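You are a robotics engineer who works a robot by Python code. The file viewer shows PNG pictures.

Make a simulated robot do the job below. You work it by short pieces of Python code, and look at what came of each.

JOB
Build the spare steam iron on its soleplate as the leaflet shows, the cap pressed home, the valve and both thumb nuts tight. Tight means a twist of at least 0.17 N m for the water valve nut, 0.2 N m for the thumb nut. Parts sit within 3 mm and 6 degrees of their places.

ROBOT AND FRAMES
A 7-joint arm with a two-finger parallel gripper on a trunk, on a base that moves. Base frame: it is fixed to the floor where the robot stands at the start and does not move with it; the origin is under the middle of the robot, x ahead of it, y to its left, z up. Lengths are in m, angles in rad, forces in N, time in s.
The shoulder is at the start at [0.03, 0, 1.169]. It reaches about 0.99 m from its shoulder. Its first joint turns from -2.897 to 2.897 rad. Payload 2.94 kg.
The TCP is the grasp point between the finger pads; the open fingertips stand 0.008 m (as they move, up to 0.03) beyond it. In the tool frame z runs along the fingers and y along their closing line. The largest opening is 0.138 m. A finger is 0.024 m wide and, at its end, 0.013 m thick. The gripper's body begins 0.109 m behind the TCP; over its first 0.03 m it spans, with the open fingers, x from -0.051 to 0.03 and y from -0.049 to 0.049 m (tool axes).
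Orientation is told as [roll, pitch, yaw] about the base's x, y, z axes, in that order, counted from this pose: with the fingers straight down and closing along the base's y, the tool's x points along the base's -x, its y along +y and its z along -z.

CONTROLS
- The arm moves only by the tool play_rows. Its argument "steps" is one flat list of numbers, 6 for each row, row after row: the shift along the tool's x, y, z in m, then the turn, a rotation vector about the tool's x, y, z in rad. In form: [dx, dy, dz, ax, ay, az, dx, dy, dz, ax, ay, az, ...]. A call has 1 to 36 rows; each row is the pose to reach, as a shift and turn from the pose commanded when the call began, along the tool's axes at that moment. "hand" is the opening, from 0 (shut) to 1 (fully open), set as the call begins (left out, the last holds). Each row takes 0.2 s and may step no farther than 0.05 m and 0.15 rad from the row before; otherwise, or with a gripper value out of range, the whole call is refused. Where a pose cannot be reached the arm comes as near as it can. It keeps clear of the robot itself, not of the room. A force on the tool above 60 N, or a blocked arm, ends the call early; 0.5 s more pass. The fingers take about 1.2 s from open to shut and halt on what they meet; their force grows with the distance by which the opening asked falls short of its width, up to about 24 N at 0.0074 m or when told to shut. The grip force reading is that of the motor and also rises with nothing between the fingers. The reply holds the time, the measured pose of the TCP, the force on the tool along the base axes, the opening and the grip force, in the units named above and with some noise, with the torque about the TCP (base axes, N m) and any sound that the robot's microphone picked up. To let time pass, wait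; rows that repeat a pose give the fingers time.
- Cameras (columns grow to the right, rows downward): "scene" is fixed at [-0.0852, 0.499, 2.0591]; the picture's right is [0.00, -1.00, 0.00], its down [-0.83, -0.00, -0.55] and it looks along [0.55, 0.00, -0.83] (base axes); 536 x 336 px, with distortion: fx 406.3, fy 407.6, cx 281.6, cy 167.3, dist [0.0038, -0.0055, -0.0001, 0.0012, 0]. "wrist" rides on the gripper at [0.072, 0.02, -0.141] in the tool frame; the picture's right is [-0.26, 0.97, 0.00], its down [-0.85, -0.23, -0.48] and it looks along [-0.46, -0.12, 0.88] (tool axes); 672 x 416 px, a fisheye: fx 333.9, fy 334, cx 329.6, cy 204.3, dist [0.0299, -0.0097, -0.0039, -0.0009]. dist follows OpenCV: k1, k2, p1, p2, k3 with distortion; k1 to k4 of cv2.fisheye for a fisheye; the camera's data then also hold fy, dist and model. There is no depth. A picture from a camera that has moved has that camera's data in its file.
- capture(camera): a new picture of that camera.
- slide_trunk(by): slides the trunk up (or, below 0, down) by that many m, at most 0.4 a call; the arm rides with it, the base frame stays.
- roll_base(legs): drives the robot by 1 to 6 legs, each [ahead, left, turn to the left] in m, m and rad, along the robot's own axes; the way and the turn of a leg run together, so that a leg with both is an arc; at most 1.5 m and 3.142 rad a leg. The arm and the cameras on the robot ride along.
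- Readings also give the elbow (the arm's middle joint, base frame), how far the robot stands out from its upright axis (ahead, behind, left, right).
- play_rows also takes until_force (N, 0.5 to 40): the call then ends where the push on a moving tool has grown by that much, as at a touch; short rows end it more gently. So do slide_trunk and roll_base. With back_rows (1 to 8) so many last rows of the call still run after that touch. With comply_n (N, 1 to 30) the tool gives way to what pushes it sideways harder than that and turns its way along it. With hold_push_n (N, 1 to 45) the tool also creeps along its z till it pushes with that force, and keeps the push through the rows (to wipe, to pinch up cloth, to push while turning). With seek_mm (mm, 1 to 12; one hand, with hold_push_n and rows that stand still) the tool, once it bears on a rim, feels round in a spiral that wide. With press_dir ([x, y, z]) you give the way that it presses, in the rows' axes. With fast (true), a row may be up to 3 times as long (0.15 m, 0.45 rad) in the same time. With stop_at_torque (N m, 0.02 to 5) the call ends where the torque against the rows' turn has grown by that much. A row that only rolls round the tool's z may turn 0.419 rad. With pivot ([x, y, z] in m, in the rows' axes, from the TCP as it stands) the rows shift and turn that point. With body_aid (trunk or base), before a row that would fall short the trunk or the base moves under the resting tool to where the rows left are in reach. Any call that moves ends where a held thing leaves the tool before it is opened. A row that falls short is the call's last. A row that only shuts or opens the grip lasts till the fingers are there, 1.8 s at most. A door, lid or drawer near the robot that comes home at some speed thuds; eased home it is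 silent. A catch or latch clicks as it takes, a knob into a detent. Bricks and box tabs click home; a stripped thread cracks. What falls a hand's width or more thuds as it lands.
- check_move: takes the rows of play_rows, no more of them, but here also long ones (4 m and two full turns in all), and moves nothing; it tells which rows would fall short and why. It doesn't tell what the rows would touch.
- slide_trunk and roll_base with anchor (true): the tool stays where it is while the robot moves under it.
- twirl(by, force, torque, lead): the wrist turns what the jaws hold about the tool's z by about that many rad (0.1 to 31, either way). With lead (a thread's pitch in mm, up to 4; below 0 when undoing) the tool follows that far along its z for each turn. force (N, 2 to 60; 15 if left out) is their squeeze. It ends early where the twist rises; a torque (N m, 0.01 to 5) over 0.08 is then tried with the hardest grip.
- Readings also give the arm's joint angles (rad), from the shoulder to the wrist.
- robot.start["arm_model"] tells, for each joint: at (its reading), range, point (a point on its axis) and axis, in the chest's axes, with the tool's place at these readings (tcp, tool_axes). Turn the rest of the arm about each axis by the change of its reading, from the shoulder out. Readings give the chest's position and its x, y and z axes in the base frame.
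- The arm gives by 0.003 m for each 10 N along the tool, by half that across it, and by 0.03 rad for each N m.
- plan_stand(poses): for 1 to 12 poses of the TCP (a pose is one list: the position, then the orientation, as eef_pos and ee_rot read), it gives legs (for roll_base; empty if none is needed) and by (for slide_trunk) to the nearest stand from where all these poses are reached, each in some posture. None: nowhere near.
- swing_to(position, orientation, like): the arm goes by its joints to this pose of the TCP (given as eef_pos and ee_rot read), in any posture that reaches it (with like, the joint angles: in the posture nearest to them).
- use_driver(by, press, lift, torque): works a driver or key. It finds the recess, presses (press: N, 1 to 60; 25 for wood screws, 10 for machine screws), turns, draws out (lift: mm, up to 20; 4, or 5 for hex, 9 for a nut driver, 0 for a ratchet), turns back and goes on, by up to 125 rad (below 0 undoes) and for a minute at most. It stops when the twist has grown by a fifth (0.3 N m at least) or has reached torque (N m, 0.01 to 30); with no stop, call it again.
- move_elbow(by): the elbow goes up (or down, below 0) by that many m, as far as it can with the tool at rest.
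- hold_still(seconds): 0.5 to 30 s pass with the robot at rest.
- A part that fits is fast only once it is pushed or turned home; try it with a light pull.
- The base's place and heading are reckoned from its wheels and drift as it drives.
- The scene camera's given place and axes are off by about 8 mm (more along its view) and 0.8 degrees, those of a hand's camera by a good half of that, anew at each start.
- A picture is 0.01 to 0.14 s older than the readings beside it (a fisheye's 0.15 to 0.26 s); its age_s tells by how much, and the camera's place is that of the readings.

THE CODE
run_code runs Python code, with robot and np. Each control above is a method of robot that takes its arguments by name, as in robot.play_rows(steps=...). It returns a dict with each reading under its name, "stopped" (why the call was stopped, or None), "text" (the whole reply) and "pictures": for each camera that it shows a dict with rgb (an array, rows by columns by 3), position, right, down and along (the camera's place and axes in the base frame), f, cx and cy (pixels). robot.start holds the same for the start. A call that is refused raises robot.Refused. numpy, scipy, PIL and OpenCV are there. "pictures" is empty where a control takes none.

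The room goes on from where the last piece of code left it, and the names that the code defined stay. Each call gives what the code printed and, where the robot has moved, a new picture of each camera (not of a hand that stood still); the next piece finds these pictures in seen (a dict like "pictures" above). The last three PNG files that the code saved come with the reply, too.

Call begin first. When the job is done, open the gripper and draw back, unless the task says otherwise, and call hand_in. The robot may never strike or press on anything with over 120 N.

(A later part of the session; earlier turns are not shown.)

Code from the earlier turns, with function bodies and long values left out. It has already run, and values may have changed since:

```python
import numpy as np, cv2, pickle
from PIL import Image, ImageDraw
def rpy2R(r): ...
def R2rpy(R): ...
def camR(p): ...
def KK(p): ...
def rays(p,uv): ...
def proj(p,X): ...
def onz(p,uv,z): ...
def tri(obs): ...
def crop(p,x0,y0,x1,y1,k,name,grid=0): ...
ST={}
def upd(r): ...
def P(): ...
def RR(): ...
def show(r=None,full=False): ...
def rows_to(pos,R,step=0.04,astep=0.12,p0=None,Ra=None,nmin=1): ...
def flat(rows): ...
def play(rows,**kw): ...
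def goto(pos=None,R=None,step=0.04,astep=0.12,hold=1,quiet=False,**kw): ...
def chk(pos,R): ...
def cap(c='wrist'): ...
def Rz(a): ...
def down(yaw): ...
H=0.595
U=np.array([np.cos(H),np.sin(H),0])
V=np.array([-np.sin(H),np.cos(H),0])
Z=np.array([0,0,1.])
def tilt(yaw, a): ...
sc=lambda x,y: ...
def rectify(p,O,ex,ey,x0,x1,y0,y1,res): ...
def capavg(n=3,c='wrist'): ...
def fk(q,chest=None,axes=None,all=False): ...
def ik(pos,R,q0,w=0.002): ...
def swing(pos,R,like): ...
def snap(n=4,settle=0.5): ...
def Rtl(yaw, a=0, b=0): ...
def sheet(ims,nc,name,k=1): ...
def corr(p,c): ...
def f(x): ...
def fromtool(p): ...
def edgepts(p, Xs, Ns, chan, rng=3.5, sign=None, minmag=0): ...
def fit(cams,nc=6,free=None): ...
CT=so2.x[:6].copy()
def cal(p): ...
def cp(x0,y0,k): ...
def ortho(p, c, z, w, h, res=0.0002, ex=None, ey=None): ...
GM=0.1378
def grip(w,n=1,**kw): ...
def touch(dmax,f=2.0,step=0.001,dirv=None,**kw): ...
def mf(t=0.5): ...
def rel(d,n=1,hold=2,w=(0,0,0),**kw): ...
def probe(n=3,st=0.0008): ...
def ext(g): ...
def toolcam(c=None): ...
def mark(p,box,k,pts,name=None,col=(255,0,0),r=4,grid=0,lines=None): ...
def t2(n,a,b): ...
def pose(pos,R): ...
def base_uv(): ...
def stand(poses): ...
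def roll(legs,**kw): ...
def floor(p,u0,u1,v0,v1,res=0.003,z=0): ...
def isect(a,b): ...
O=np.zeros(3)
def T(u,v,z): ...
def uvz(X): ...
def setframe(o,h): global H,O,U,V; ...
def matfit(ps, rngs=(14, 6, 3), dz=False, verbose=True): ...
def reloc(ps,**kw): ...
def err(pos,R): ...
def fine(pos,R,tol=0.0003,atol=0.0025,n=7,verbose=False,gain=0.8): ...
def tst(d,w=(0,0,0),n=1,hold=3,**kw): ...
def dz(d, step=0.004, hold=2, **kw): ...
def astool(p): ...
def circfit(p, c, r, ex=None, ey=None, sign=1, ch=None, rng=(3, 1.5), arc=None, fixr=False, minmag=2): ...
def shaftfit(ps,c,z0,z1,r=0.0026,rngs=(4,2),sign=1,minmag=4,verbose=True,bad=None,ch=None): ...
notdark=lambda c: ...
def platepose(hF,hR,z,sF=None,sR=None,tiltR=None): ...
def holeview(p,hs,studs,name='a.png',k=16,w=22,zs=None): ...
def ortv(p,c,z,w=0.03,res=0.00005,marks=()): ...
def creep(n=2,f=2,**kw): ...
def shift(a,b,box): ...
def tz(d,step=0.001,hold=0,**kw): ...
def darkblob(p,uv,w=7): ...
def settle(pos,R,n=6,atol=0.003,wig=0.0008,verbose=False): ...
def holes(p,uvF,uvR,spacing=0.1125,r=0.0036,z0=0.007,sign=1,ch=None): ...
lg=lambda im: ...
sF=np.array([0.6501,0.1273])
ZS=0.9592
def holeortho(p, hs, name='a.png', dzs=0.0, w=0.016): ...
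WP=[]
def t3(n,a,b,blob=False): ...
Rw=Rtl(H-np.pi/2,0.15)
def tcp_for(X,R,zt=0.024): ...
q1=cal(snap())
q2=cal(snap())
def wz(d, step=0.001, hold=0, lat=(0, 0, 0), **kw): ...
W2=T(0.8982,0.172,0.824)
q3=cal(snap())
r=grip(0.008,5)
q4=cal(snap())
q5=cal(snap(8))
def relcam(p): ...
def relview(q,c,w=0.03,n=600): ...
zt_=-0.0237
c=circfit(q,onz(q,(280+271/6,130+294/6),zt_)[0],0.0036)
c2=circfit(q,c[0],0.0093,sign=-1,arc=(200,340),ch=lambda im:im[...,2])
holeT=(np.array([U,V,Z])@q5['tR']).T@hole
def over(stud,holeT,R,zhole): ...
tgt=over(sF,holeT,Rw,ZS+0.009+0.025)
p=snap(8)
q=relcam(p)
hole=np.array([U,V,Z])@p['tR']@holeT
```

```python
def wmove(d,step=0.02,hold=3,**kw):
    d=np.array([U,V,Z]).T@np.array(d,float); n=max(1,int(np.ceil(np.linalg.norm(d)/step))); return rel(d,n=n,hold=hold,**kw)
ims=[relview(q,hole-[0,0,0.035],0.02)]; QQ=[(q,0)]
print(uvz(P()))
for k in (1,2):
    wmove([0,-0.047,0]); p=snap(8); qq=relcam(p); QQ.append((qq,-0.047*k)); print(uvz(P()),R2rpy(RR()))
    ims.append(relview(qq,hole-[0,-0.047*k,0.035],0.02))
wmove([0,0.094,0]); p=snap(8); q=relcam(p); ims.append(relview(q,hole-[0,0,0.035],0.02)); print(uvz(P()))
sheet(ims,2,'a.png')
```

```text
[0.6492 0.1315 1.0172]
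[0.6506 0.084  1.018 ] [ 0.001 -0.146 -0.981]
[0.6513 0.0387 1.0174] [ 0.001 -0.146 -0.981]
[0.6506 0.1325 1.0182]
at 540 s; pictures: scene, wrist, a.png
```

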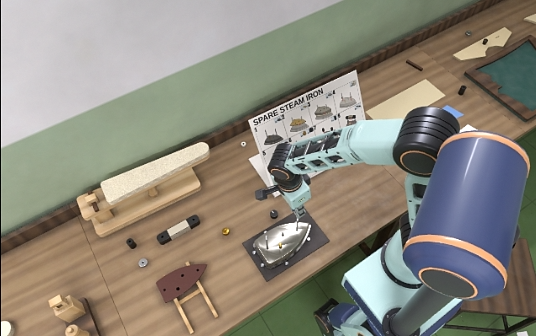

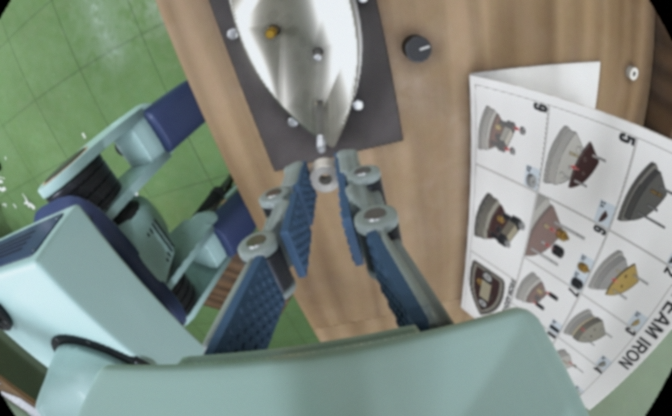

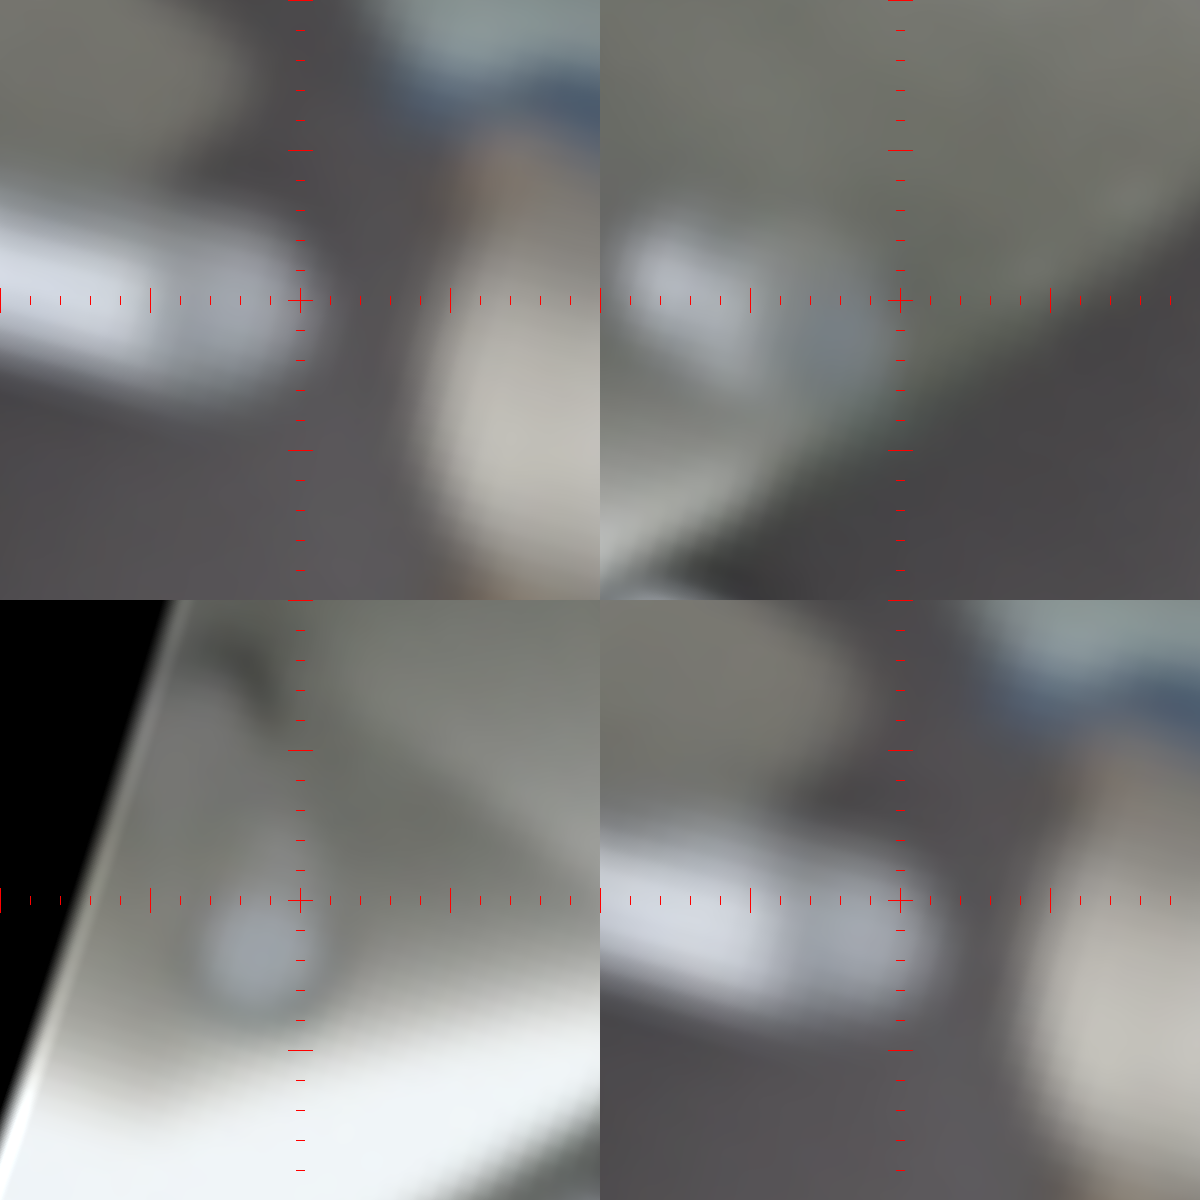

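```python
wmove([-0.0012,0.0013,-0.003]); p=snap(8); q=relcam(p); i1=relview(q,hole-[0,0,0.032],0.02); print(uvz(P()))
wz(0.018,0.003,hold=2); p=snap(8); q=relcam(p); i2=relview(q,hole-[0,0,0.014+0.019],0.03)
sheet([i1,i2],2,'a.png')
```

```text
[0.6483 0.1342 1.0145]
wz [0.6492 0.1329 0.9957] F [-0.11, -0.16, -0.75] M [0.02, -0.01, 0.01] gap 0.017
at 544 s; pictures: scene, wrist, a.png
```

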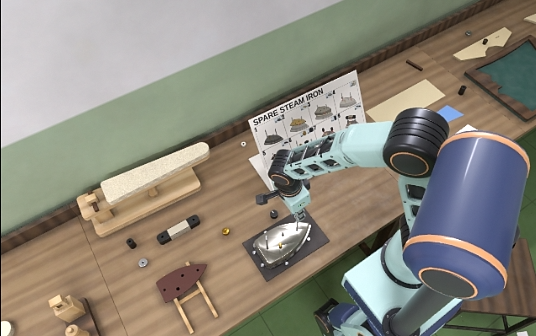

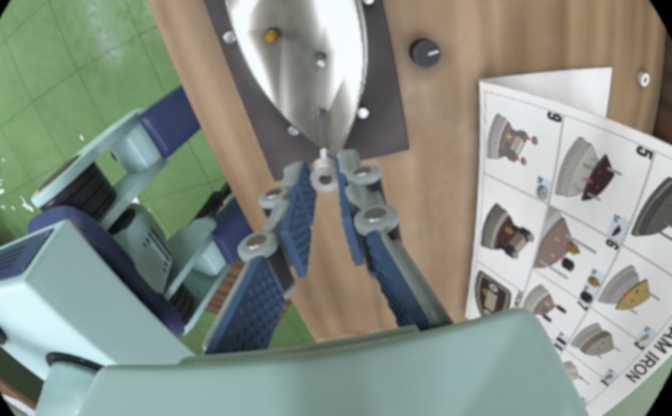

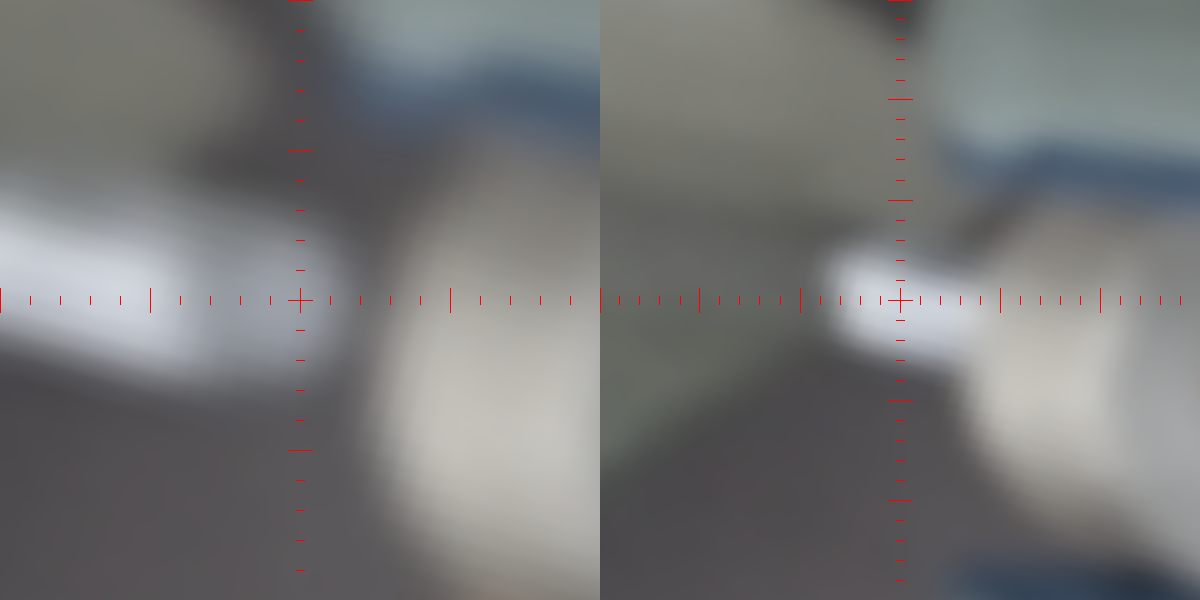

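```python
r=wz(0.016,0.0006,lat=V*0.0007,until_force=2.5); print(mf())
p=snap(8); q=relcam(p); sheet([relview(q,hole,0.03)],1,'a.png')
```

```text
wz [0.6491 0.133  0.9897] F [-0.2, 0.4, -1.2] M [0.01, 0.02, -0.02] gap 0.017 stopped in row 15: the force on the tool changed by as much 
[ 0.13 -0.5  -0.32]
at 548 s; pictures: scene, wrist, a.png
```

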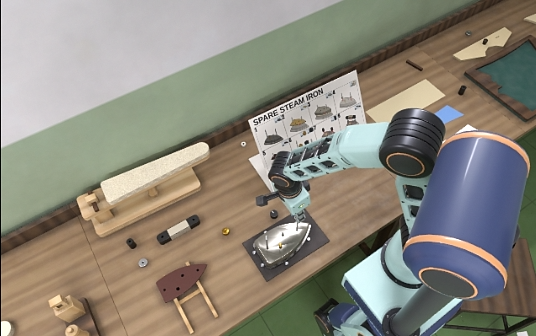

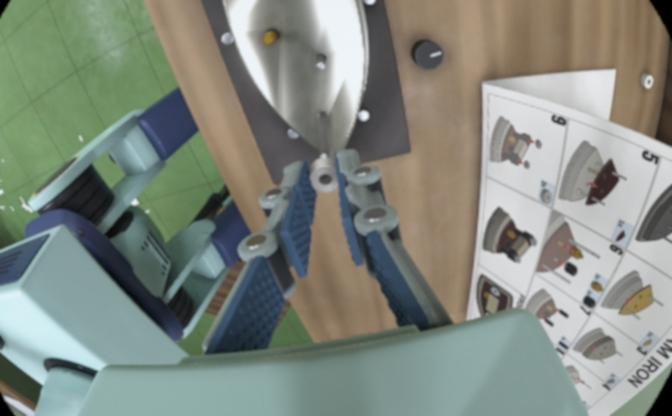

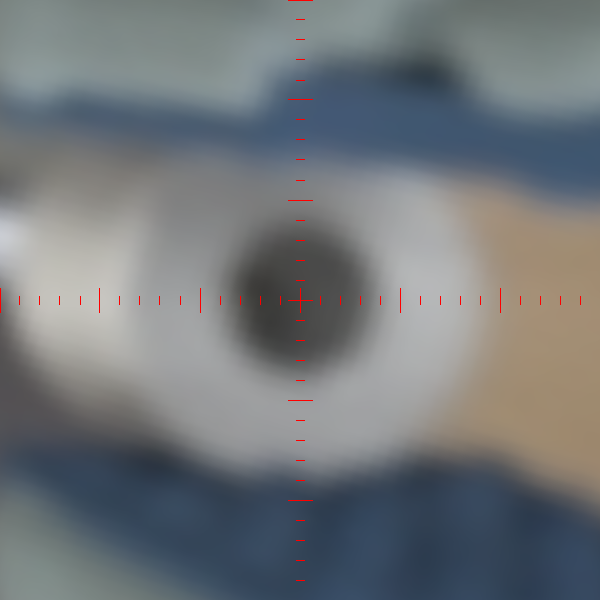

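```python
def peck(offs,zc,up=0.002,depth=0.0045,f=2.5,step=0.0006):
    cur=np.zeros(2)
    for o in offs:
        o=np.array(o)/1000; d=o-cur; cur=o
        rel(Z*up,hold=1); rel(U*d[0]+V*d[1],hold=2)
        r=wz(up+depth,step,until_force=f)
        if not r['stopped'] or P()[2]<zc-0.003: print('in at',o*1000); return True
    return False
ok=peck([(0,-1.0),(0,1.0),(0.9,0),(-0.9,0)],0.9897)
p=snap(8); q=relcam(p); sheet([relview(q,hole,0.03)],1,'a.png')
```

```text
wz [0.6487 0.1335 0.986 ] F [0.1, -0.9, -0.4] M [-0.02, -0.03, -0.01] gap 0.017 
in at [ 0. -1.]
at 552 s; pictures: scene, wrist, a.png
```

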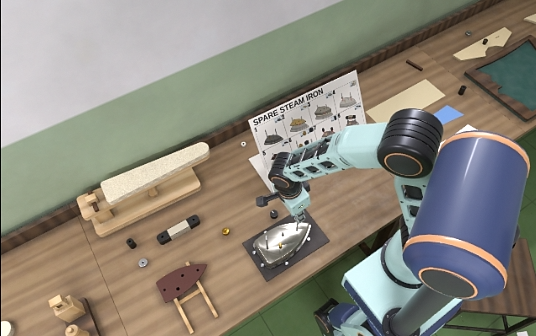

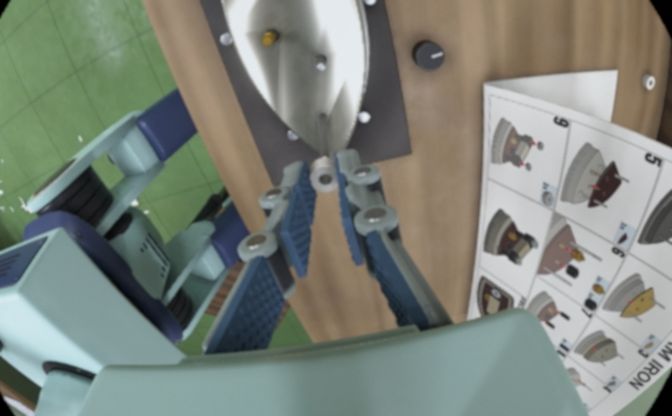

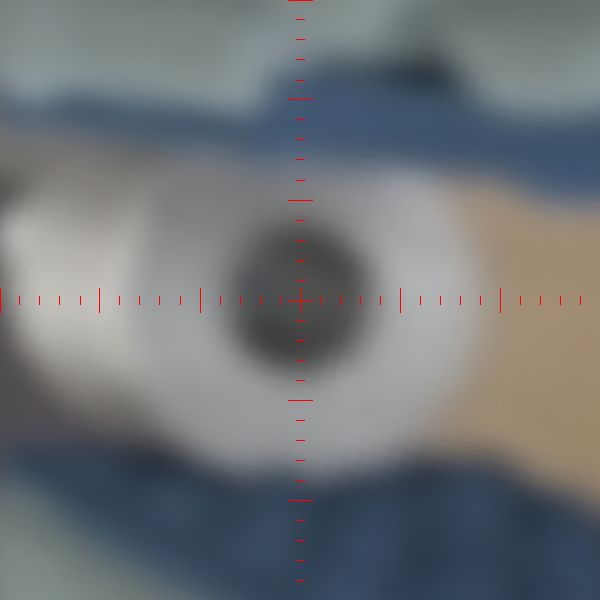

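```python
r=wz(0.008,0.001,until_force=3)
p=snap(4); i1=relview(relcam(p),hole,0.03)
if not r['stopped']: r=wz(0.07,0.002,until_force=3)
if not r['stopped']: r=wz(0.014,0.0006,until_force=3)
print(mf())
p=snap(4); sheet([i1,relview(relcam(p),hole,0.03)],2,'a.png')
```

```text
wz [0.6481 0.1336 0.9761] F [0.2, 0.5, 0.4] M [-0.02, -0.05, 0.01] gap 0.017 
wz [0.65   0.1336 0.9719] F [0.6, 0.6, 0.4] M [0.0, -0.02, 0.01] gap 0.017 stopped in row 5: the force on the tool changed by as much a
[ 0.12 -0.14  0.44]
at 557 s; pictures: scene, wrist, a.png
```

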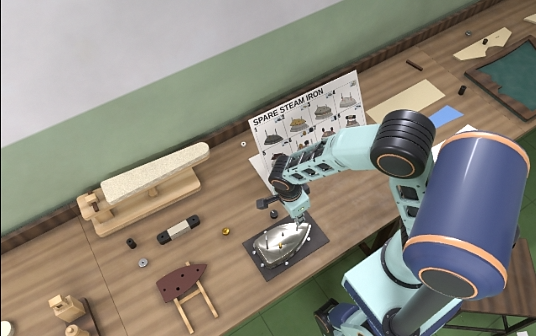

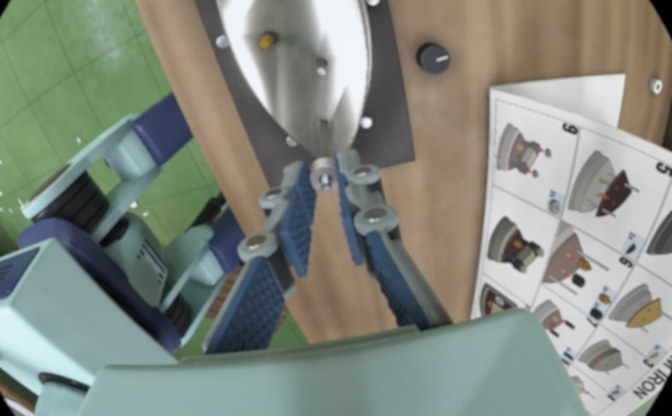

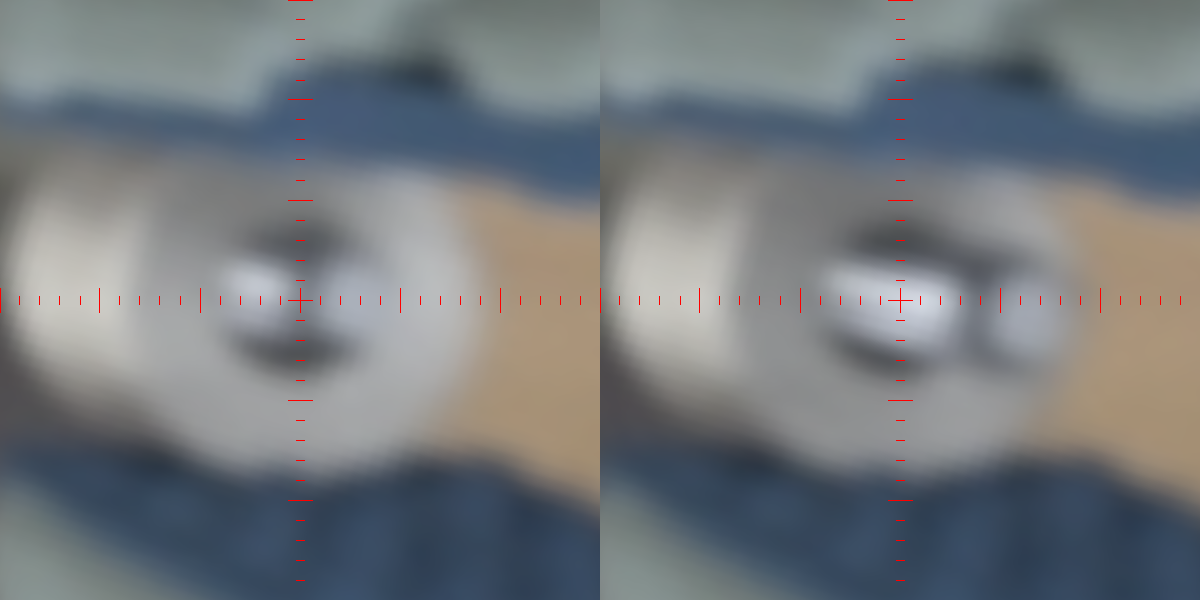

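```python
ok=peck([(-0.3,0.6),(0,-0.6),(0.7,0),(-0.8,0)],0.9719,f=3)
p=snap(8); q=relcam(p); sheet([relview(q,hole,0.03)],1,'a.png'); print(mf())
```

```text
wz [0.6481 0.1334 0.9728] F [0.9, -0.9, 0.3] M [0.01, -0.02, -0.02] gap 0.017 stopped in row 5: the force on the tool changed by as much a
wz [0.6489 0.1318 0.9669] F [0.2, -0.4, 0.0] M [0.04, 0.02, -0.03] gap 0.017 
in at [ 0.  -0.6]
[-0.57  0.51 -0.05]
at 565 s; pictures: scene, wrist, a.png
```

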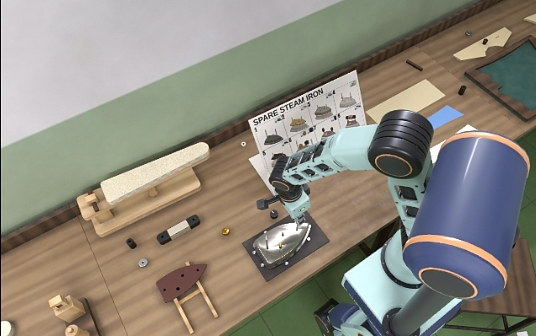

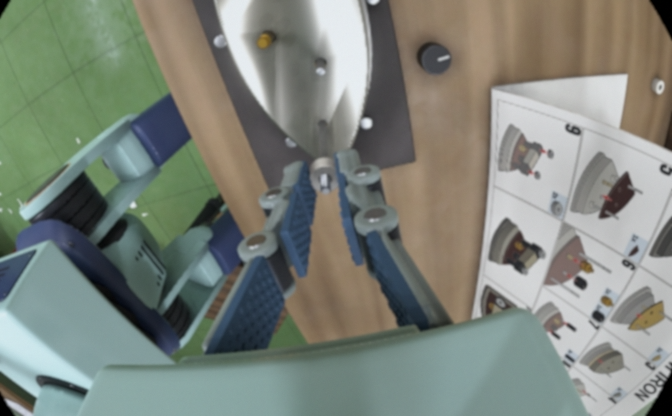

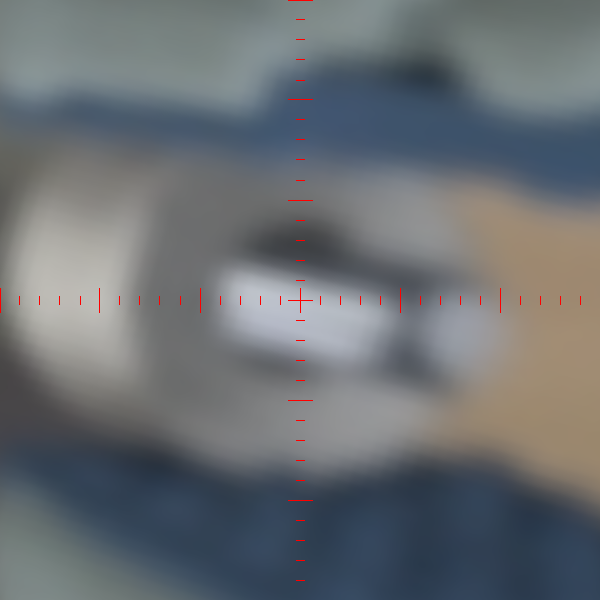

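```python
r=wz(0.06,0.002,until_force=4)
if not r['stopped']: r=wz(0.014,0.0006,until_force=3)
print(mf())
p=snap(4); crop(p,200,20,460,280,4,'a.png')
```

```text
wz [0.6487 0.1322 0.9075] F [-0.3, 0.7, 0.1] M [-0.02, 0.03, 0.0] gap 0.017 
wz [0.6496 0.1333 0.8971] F [0.7, 0.0, -0.4] M [0.01, -0.01, -0.03] gap 0.017 stopped in row 20: the force on the tool changed by as much 
[0.2  0.26 0.08]
at 576 s; pictures: scene, wrist, a.png
```

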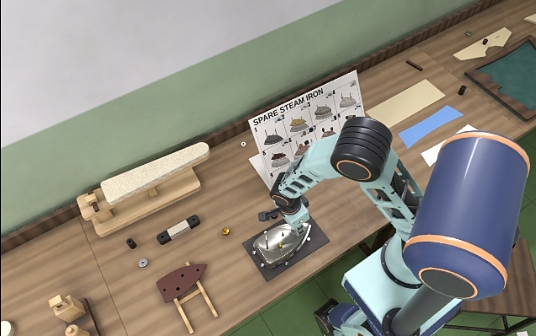

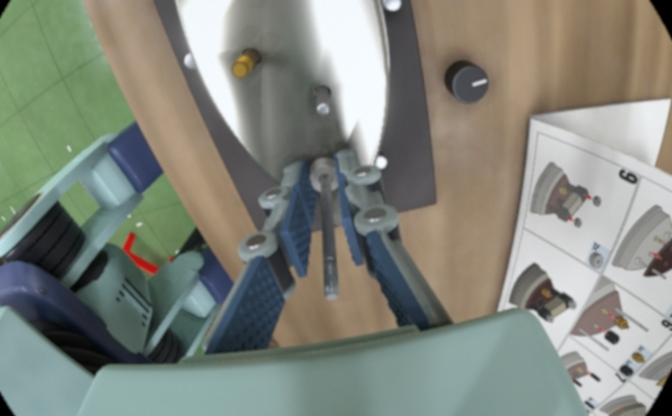

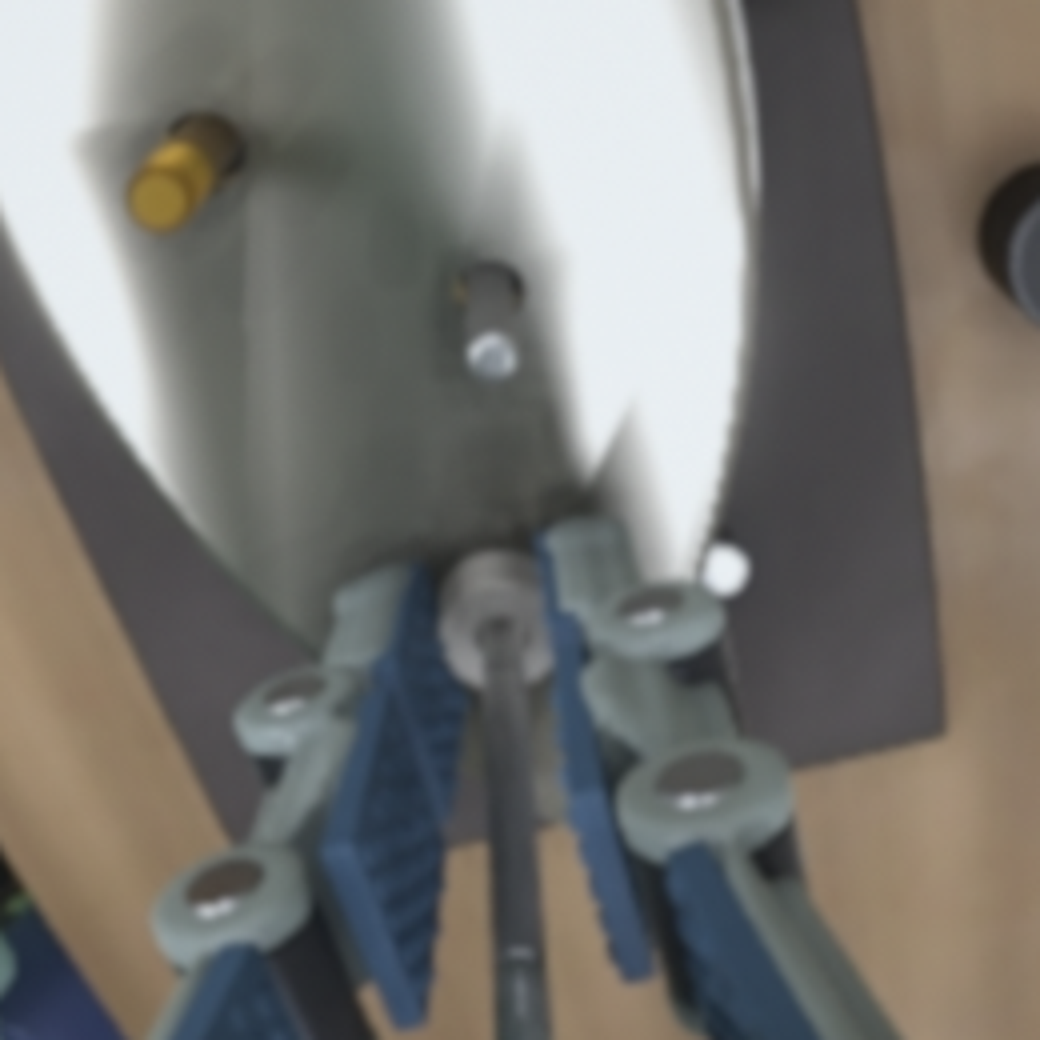

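```python
grip(0.035,3); wz(-0.11,0.01); grip(GM)
Rv=Rtl(H-np.pi/2,0.25)
goto(T(0.62,0.33,1.05),Rv,quiet=True)
print(chk(T(0.48,0.36,0.95),Rv))
goto(T(0.48,0.36,0.95),Rv,step=0.02); print(ST['joint angles'])
B1=cal(snap()); crop(B1,0,0,672,416,2,'a.png',grid=50)
b=base_uv(); print(b,uvz(B1['position']))
im=rectify(B1,T(b[0],b[1]+0.12,0),U,Z,-0.3,0.4,0.4,1.15,0.0007)
I=Image.fromarray(im); d=ImageDraw.Draw(I)
for x in np.arange(-0.2,0.4,0.05): d.line([(x+0.3)/0.0007,0,(x+0.3)/0.0007,I.height],fill=(255,255,0) if abs(x)>0.01 else (255,0,0))
for z in (0.72,0.82): d.line([0,(1.15-z)/0.0007,I.width,(1.15-z)/0.0007],fill=(255,0,255))
I.save('b.png')
```

```text
wz [0.649  0.1321 1.0076] F [0.1, -0.7, -0.9] M [-0.02, 0.02, 0.02] gap 0.0355 
every row is in reach
t 585.2 pos [0.1976, 0.5669, 0.9504] rot [0.002, -0.254, -0.976] F [0.6, -0.2, -0.4] M [0.01, 0.04, 0.02] gap 0.138 gf 0.1 stop None
    joints allow a turn about the tool's z of: [0.524, -6.283]
[-1.398, 0.553, -0.138, 1.894, -0.002, 0.942, 2.85]
[ 0.3262 -0.0233  0.0153] [0.5017 0.4737 1.0782]
at 586 s; pictures: scene, wrist, a.png, b.png
```

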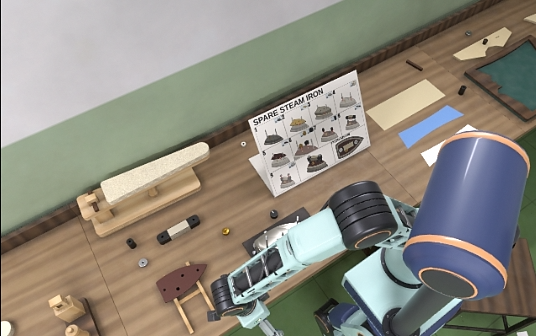

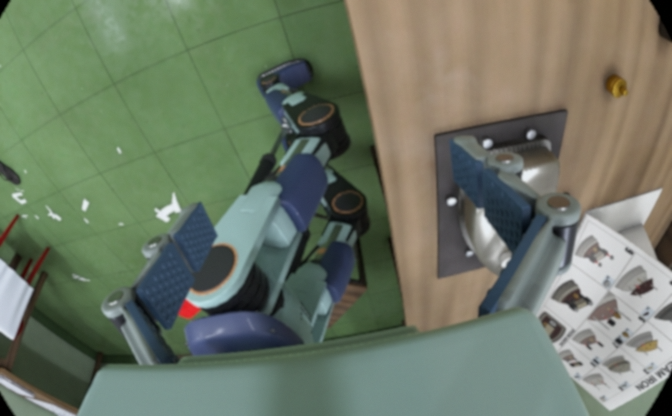

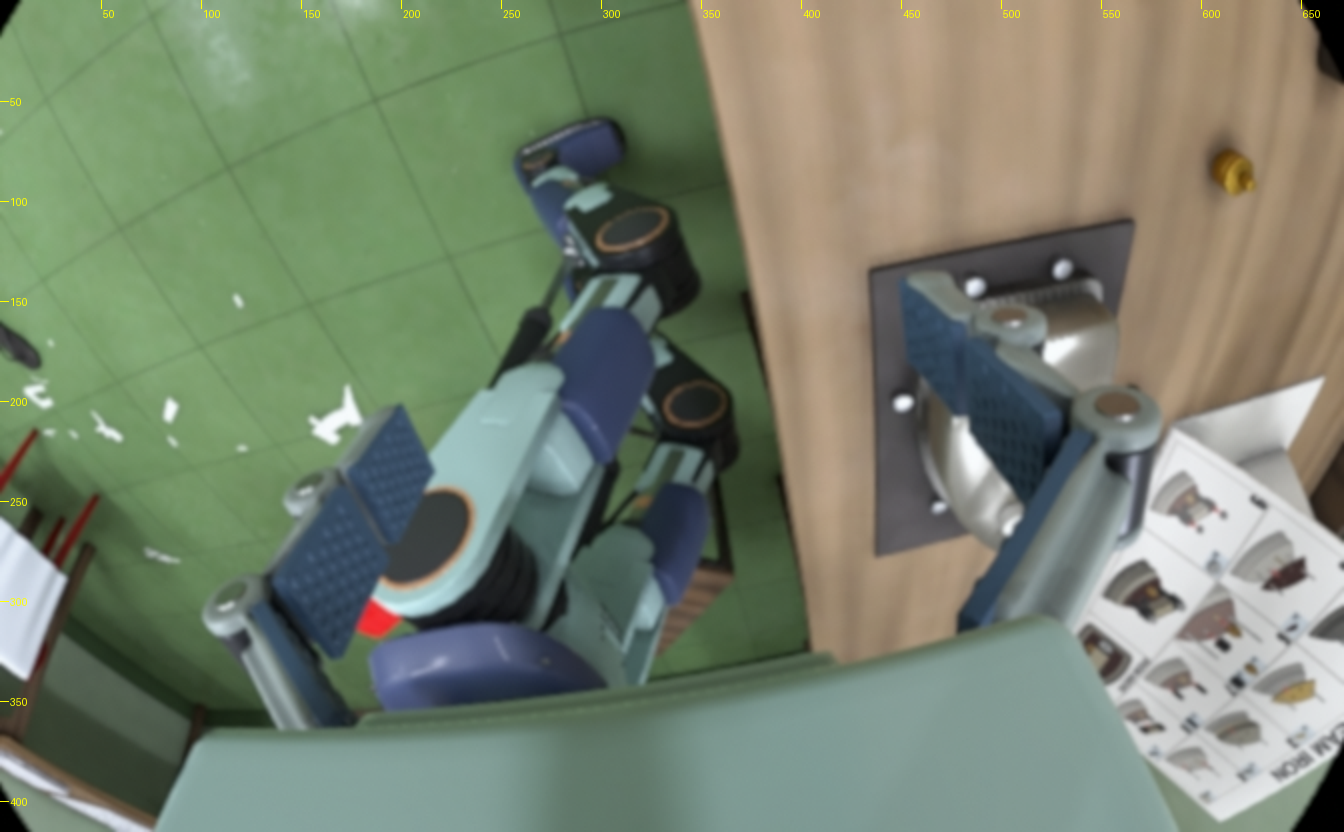

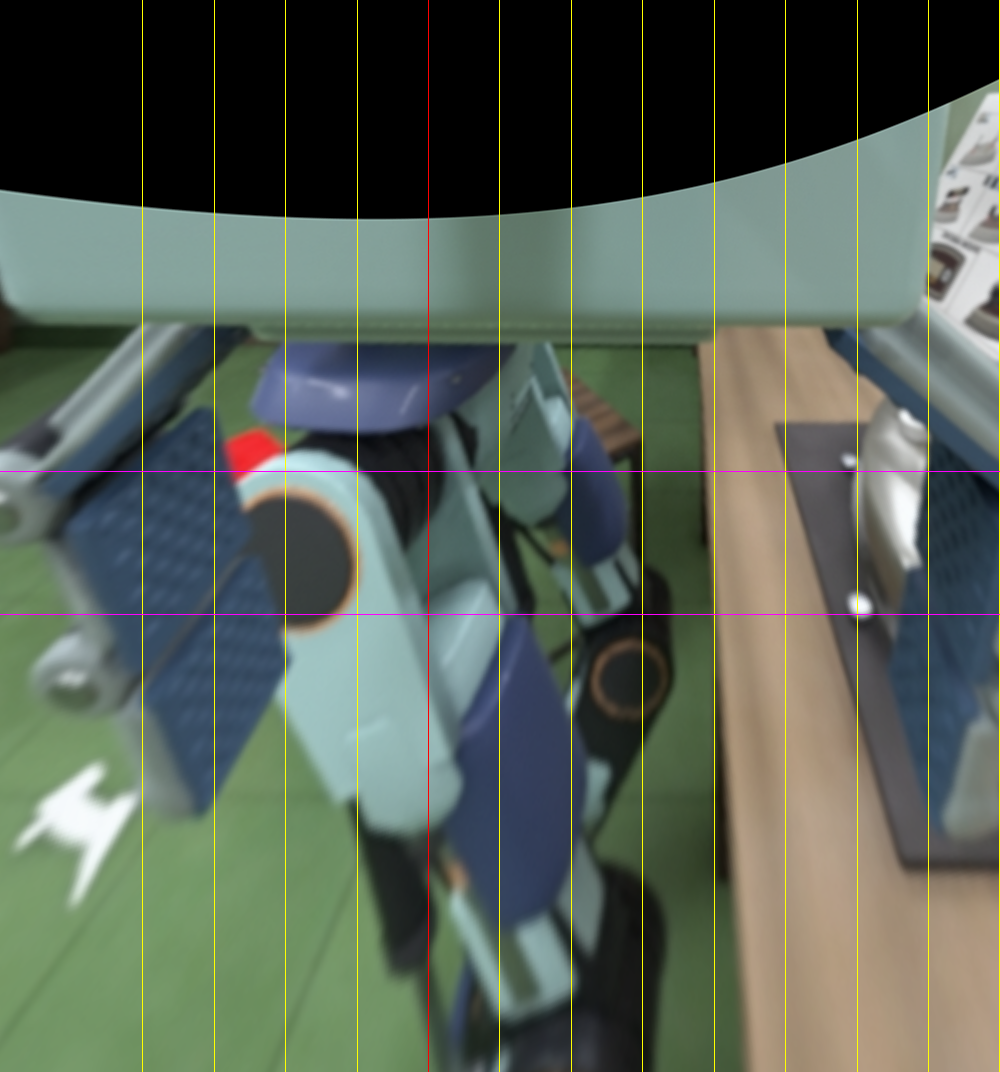

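```python
goto(T(0.62,0.30,1.08),Rv,quiet=True)
goto(T(0.72,0.05,1.15),down(H),astep=0.14,quiet=True)
def roll_to(u,v,h=0,**kw):
    b=base_uv(); d=np.array([u,v])-b[:2]; c,s_=np.cos(b[2]),np.sin(b[2])
    legs=[[c*d[0]+s_*d[1],-s_*d[0]+c*d[1],0]]
    if abs(h-b[2])>0.04: legs.append([0,0,h-b[2]])
    return roll(legs,**kw)
roll_to(0.33,0.32)
def relocate(v=0.17):
    ps=[]
    for u_,v_,z_ in ((0.70,v+0.01,1.05),(0.69,v,1.03)):
        goto(T(u_,v_,z_),Rtl(H,-0.2),astep=0.14,quiet=True); ps.append(cal(snap()))
    matfit(ps,dz=True); reloc(ps); print(base_uv())
relocate()
sheet([ortho(WP[i],(1.05,0.22),0.98,0.3,0.2,0.0004) for i in (1,2)],2,'a.png')
```

```text
dt 3.7 [0.3276 0.3241 0.0103] None [0.447, 0.283, 0.288, 0.283]
mat: du,dv mm [-0.73  1.38] dth -0.0008 dz -0.39 n [60 58 60 60] rms 0.58
mat: du,dv mm [-0.74  1.47] dth -0.0008 dz 0.0 n [60 58 60 60] rms 0.57
[0.3283 0.3226 0.0112]
at 598 s; pictures: scene, wrist, a.png
```

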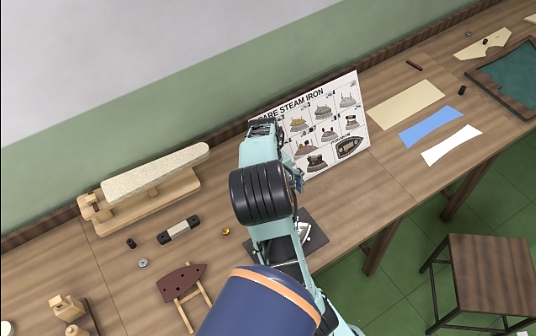

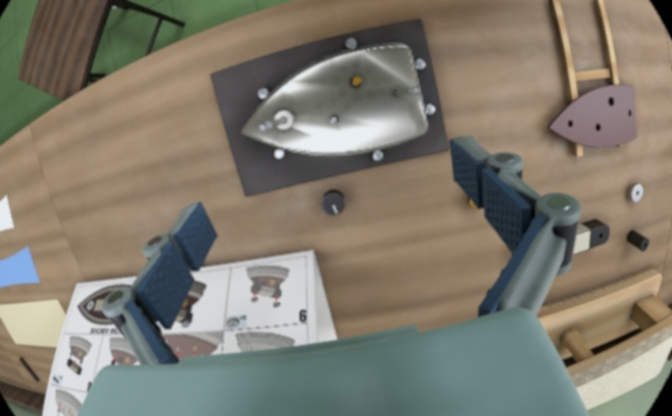

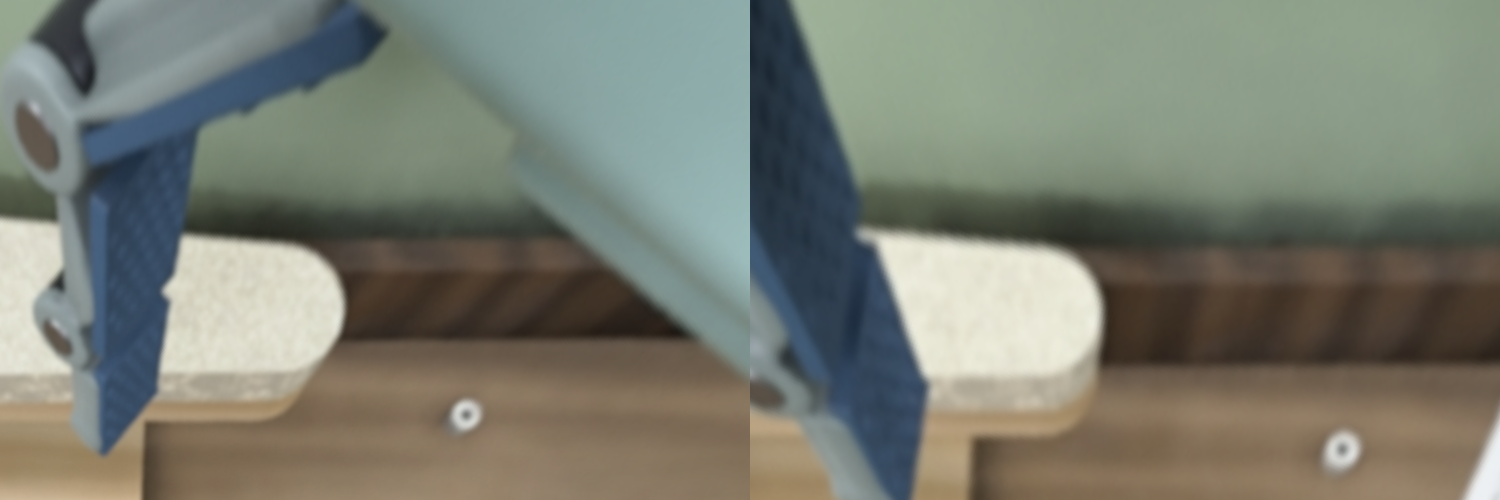

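```python
Rw1=Rtl(H+2.04,-0.3); print(uvz(Rw1[:,2]+O),uvz(Rw1[:,0]+O))
def segd(a,b,c,d):
    s_=np.linspace(0,1,60)[:,None]; A_=a+s_*(b-a); B_=c+s_*(d-c); return np.min(np.linalg.norm(A_[:,None]-B_[None],axis=2))
def clear():
    _,_,pts=fk(ST['joint angles'],all=True); e,w=pts[3],pts[5]
    L=[(T(0.958,0.1075,1.09),T(0.958,-0.33,1.09)),(T(0.958,0.1075,1.09),T(0.81,0.11,0.825))]
    print('tcp',np.round(uvz(P()),3),'wrist',np.round(uvz(w),3),'elbow',np.round(uvz(e),3),'forearm-leaflet',round(min(segd(e,w,*l) for l in L),3),'hand-leaflet',round(min(segd(w,P(),*l) for l in L),3),ST['joint angles'])
goto(T(0.80,0.23,1.08),Rw1,astep=0.14,quiet=True); grip(0.034)
for X in (T(0.88,0.21,1.0),T(1.0,0.195,1.0),T(1.06,0.19,0.99)):
    c=chk(X,Rw1); print(c)
    r=goto(X,Rw1,step=0.015,quiet=True,until_force=4); clear()
    if r['stopped']: break
```

```text
[ 0.1336 -0.2636 -0.9553] [ 0.432  -0.8521  0.2955]
every row is in reach
tcp [0.88  0.209 1.   ] wrist [0.846 0.28  1.26 ] elbow [0.566 0.33  1.466] forearm-leaflet 0.267 hand-leaflet 0.103 [-0.089, 0.517, -0.225, 1.794, -0.225, 0.695, -1.965]
every row is in reach
tcp [1.    0.196 1.001] wrist [0.965 0.267 1.259] elbow [0.643 0.315 1.393] forearm-leaflet 0.233 hand-leaflet 0.114 [0.002, 0.812, -0.155, 1.255, -0.176, 0.93, -2.037]
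every row is in reach
tcp [1.061 0.189 0.99 ] wrist [1.023 0.261 1.25 ] elbow [0.683 0.303 1.329] forearm-leaflet 0.231 hand-leaflet 0.139 [0.042, 1.021, -0.127, 0.88, -0.161, 1.084, -2.072]
at 616 s; pictures: scene, wrist
```

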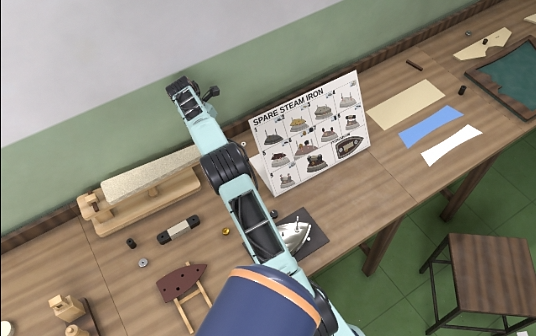

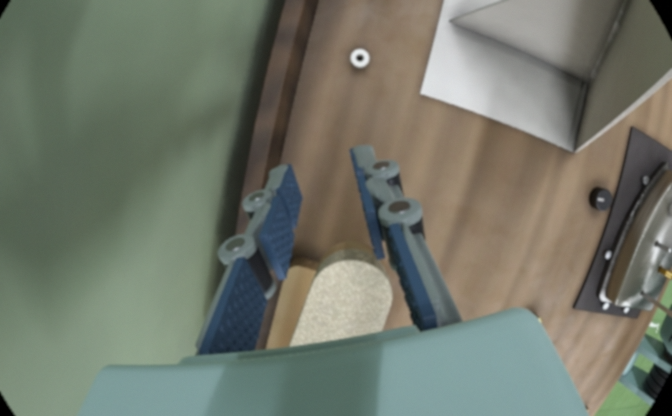

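```python
p=cal(snap()); W1=onz(p,darkblob(p,(359,58),4),0.8285)[0]; print(uvz(W1)); W1[2]=0.824
tg=tcp_for(W1,Rw1,0.027)
for h in (0.10,0.06,0.03):
    r=goto(tg+Z*h,Rw1,step=0.008,quiet=True,until_force=4); clear()
    if r['stopped']: break
p=cal(snap(6)); X=onz(p,darkblob(p,proj(p,W1+Z*0.0045)[0],6),0.8285)[0]; print(uvz(X),uvz(W1))
Image.fromarray(ortv(p,uvz(W1)[:2],0.8285,0.05,0.00008)).save('a.png')
```

```text
[1.0659 0.0798 0.8285]
tcp [1.063 0.088 0.95 ] wrist [1.026 0.158 1.208] elbow [0.694 0.247 1.285] forearm-leaflet 0.143 hand-leaflet 0.087 [0.209, 1.152, -0.099, 0.74, -0.154, 1.061, -2.206]
tcp [1.062 0.087 0.909] wrist [1.025 0.157 1.168] elbow [0.7   0.249 1.267] forearm-leaflet 0.111 hand-leaflet 0.083 [0.194, 1.204, -0.143, 0.756, -0.112, 0.993, -2.206]
tcp [1.061 0.086 0.88 ] wrist [1.025 0.158 1.137] elbow [0.704 0.249 1.251] forearm-leaflet 0.091 hand-leaflet 0.082 [0.194, 1.25, -0.14, 0.754, -0.12, 0.951, -2.206]
[1.0663 0.0805 0.8285] [1.0659 0.0798 0.824 ]
at 626 s; pictures: scene, wrist, a.png
```

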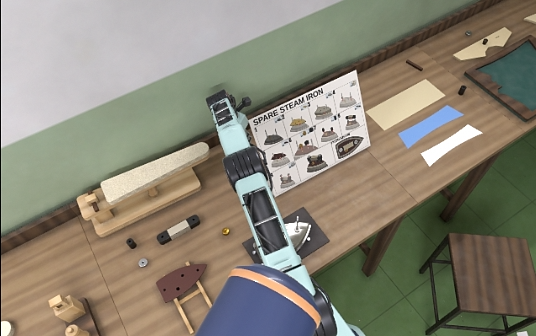

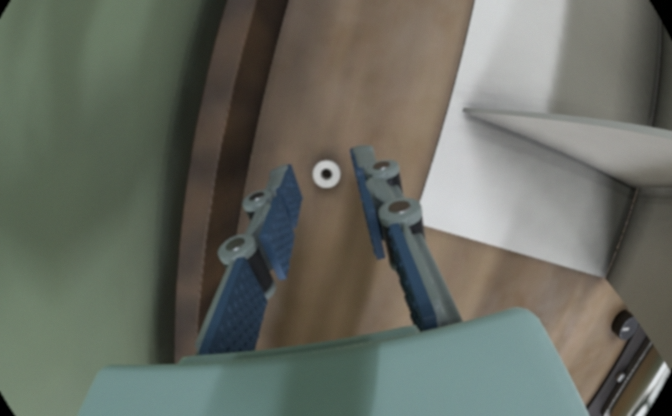

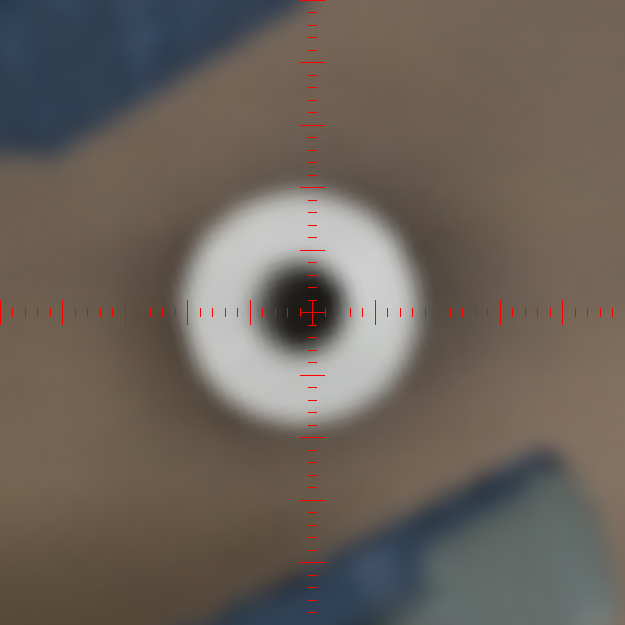

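```python
W1=X.copy(); W1[2]=0.8245
tg=tcp_for(W1,Rw1,0.027)+Rw1[:,0]*0.004; tg[2]=0.852
goto(tg+Z*0.012,Rw1,step=0.005,quiet=True,until_force=4); settle(tg+Z*0.012,Rw1,n=3); clear()
r=wz(0.016,0.0007,until_force=2.5); zt1=P()[2]; clear()
wz(-0.001,hold=2)
q3=snap()
r=grip(0.0,5); show(r)
q4=snap()
wz(-0.03,0.004,hold=2)
q5=snap(8)
sheet([mark(q,(280,130,380,230),6,[]) for q in (q3,q4,q5)],3,'a.png')
```

```text
settled; rot err [-1.5 -2.6 -1.2] res [ 1.6 -0.1  1.5]
tcp [1.065 0.085 0.864] wrist [1.029 0.155 1.122] elbow [0.707 0.245 1.232] forearm-leaflet 0.08 hand-leaflet 0.085 [0.204, 1.304, -0.134, 0.688, -0.119, 0.967, -2.203]
wz [1.0646 0.0844 0.8524] F [-0.5, 0.2, 0.5] M [-0.02, 0.0, -0.02] gap 0.0346 stopped in row 21: the force on the tool changed by as much 
tcp [1.065 0.084 0.852] wrist [1.029 0.154 1.112] elbow [0.708 0.244 1.226] forearm-leaflet 0.075 hand-leaflet 0.084 [0.206, 1.321, -0.133, 0.682, -0.12, 0.953, -2.197]
wz [1.0647 0.0833 0.8529] F [0.12, 0.38, 0.46] M [-0.03, 0.0, -0.01] gap 0.0346 
t 642.0 pos [0.8353, 0.6634, 0.8527] rot [0.0, 0.297, 2.631] F [0.6, 0.1, 0.5] M [-0.02, 0.03, 0.02] gap 0.018 gf 23.7 stop None
    mean force: [0.09, 0.01, -0.14] | joints allow a turn about the tool's z of: [5.411, -0.873]
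wz [1.065  0.0832 0.8818] F [0.19, -0.35, -0.07] M [-0.01, 0.0, -0.01] gap 0.018
at 645 s; pictures: scene, wrist, a.png
```

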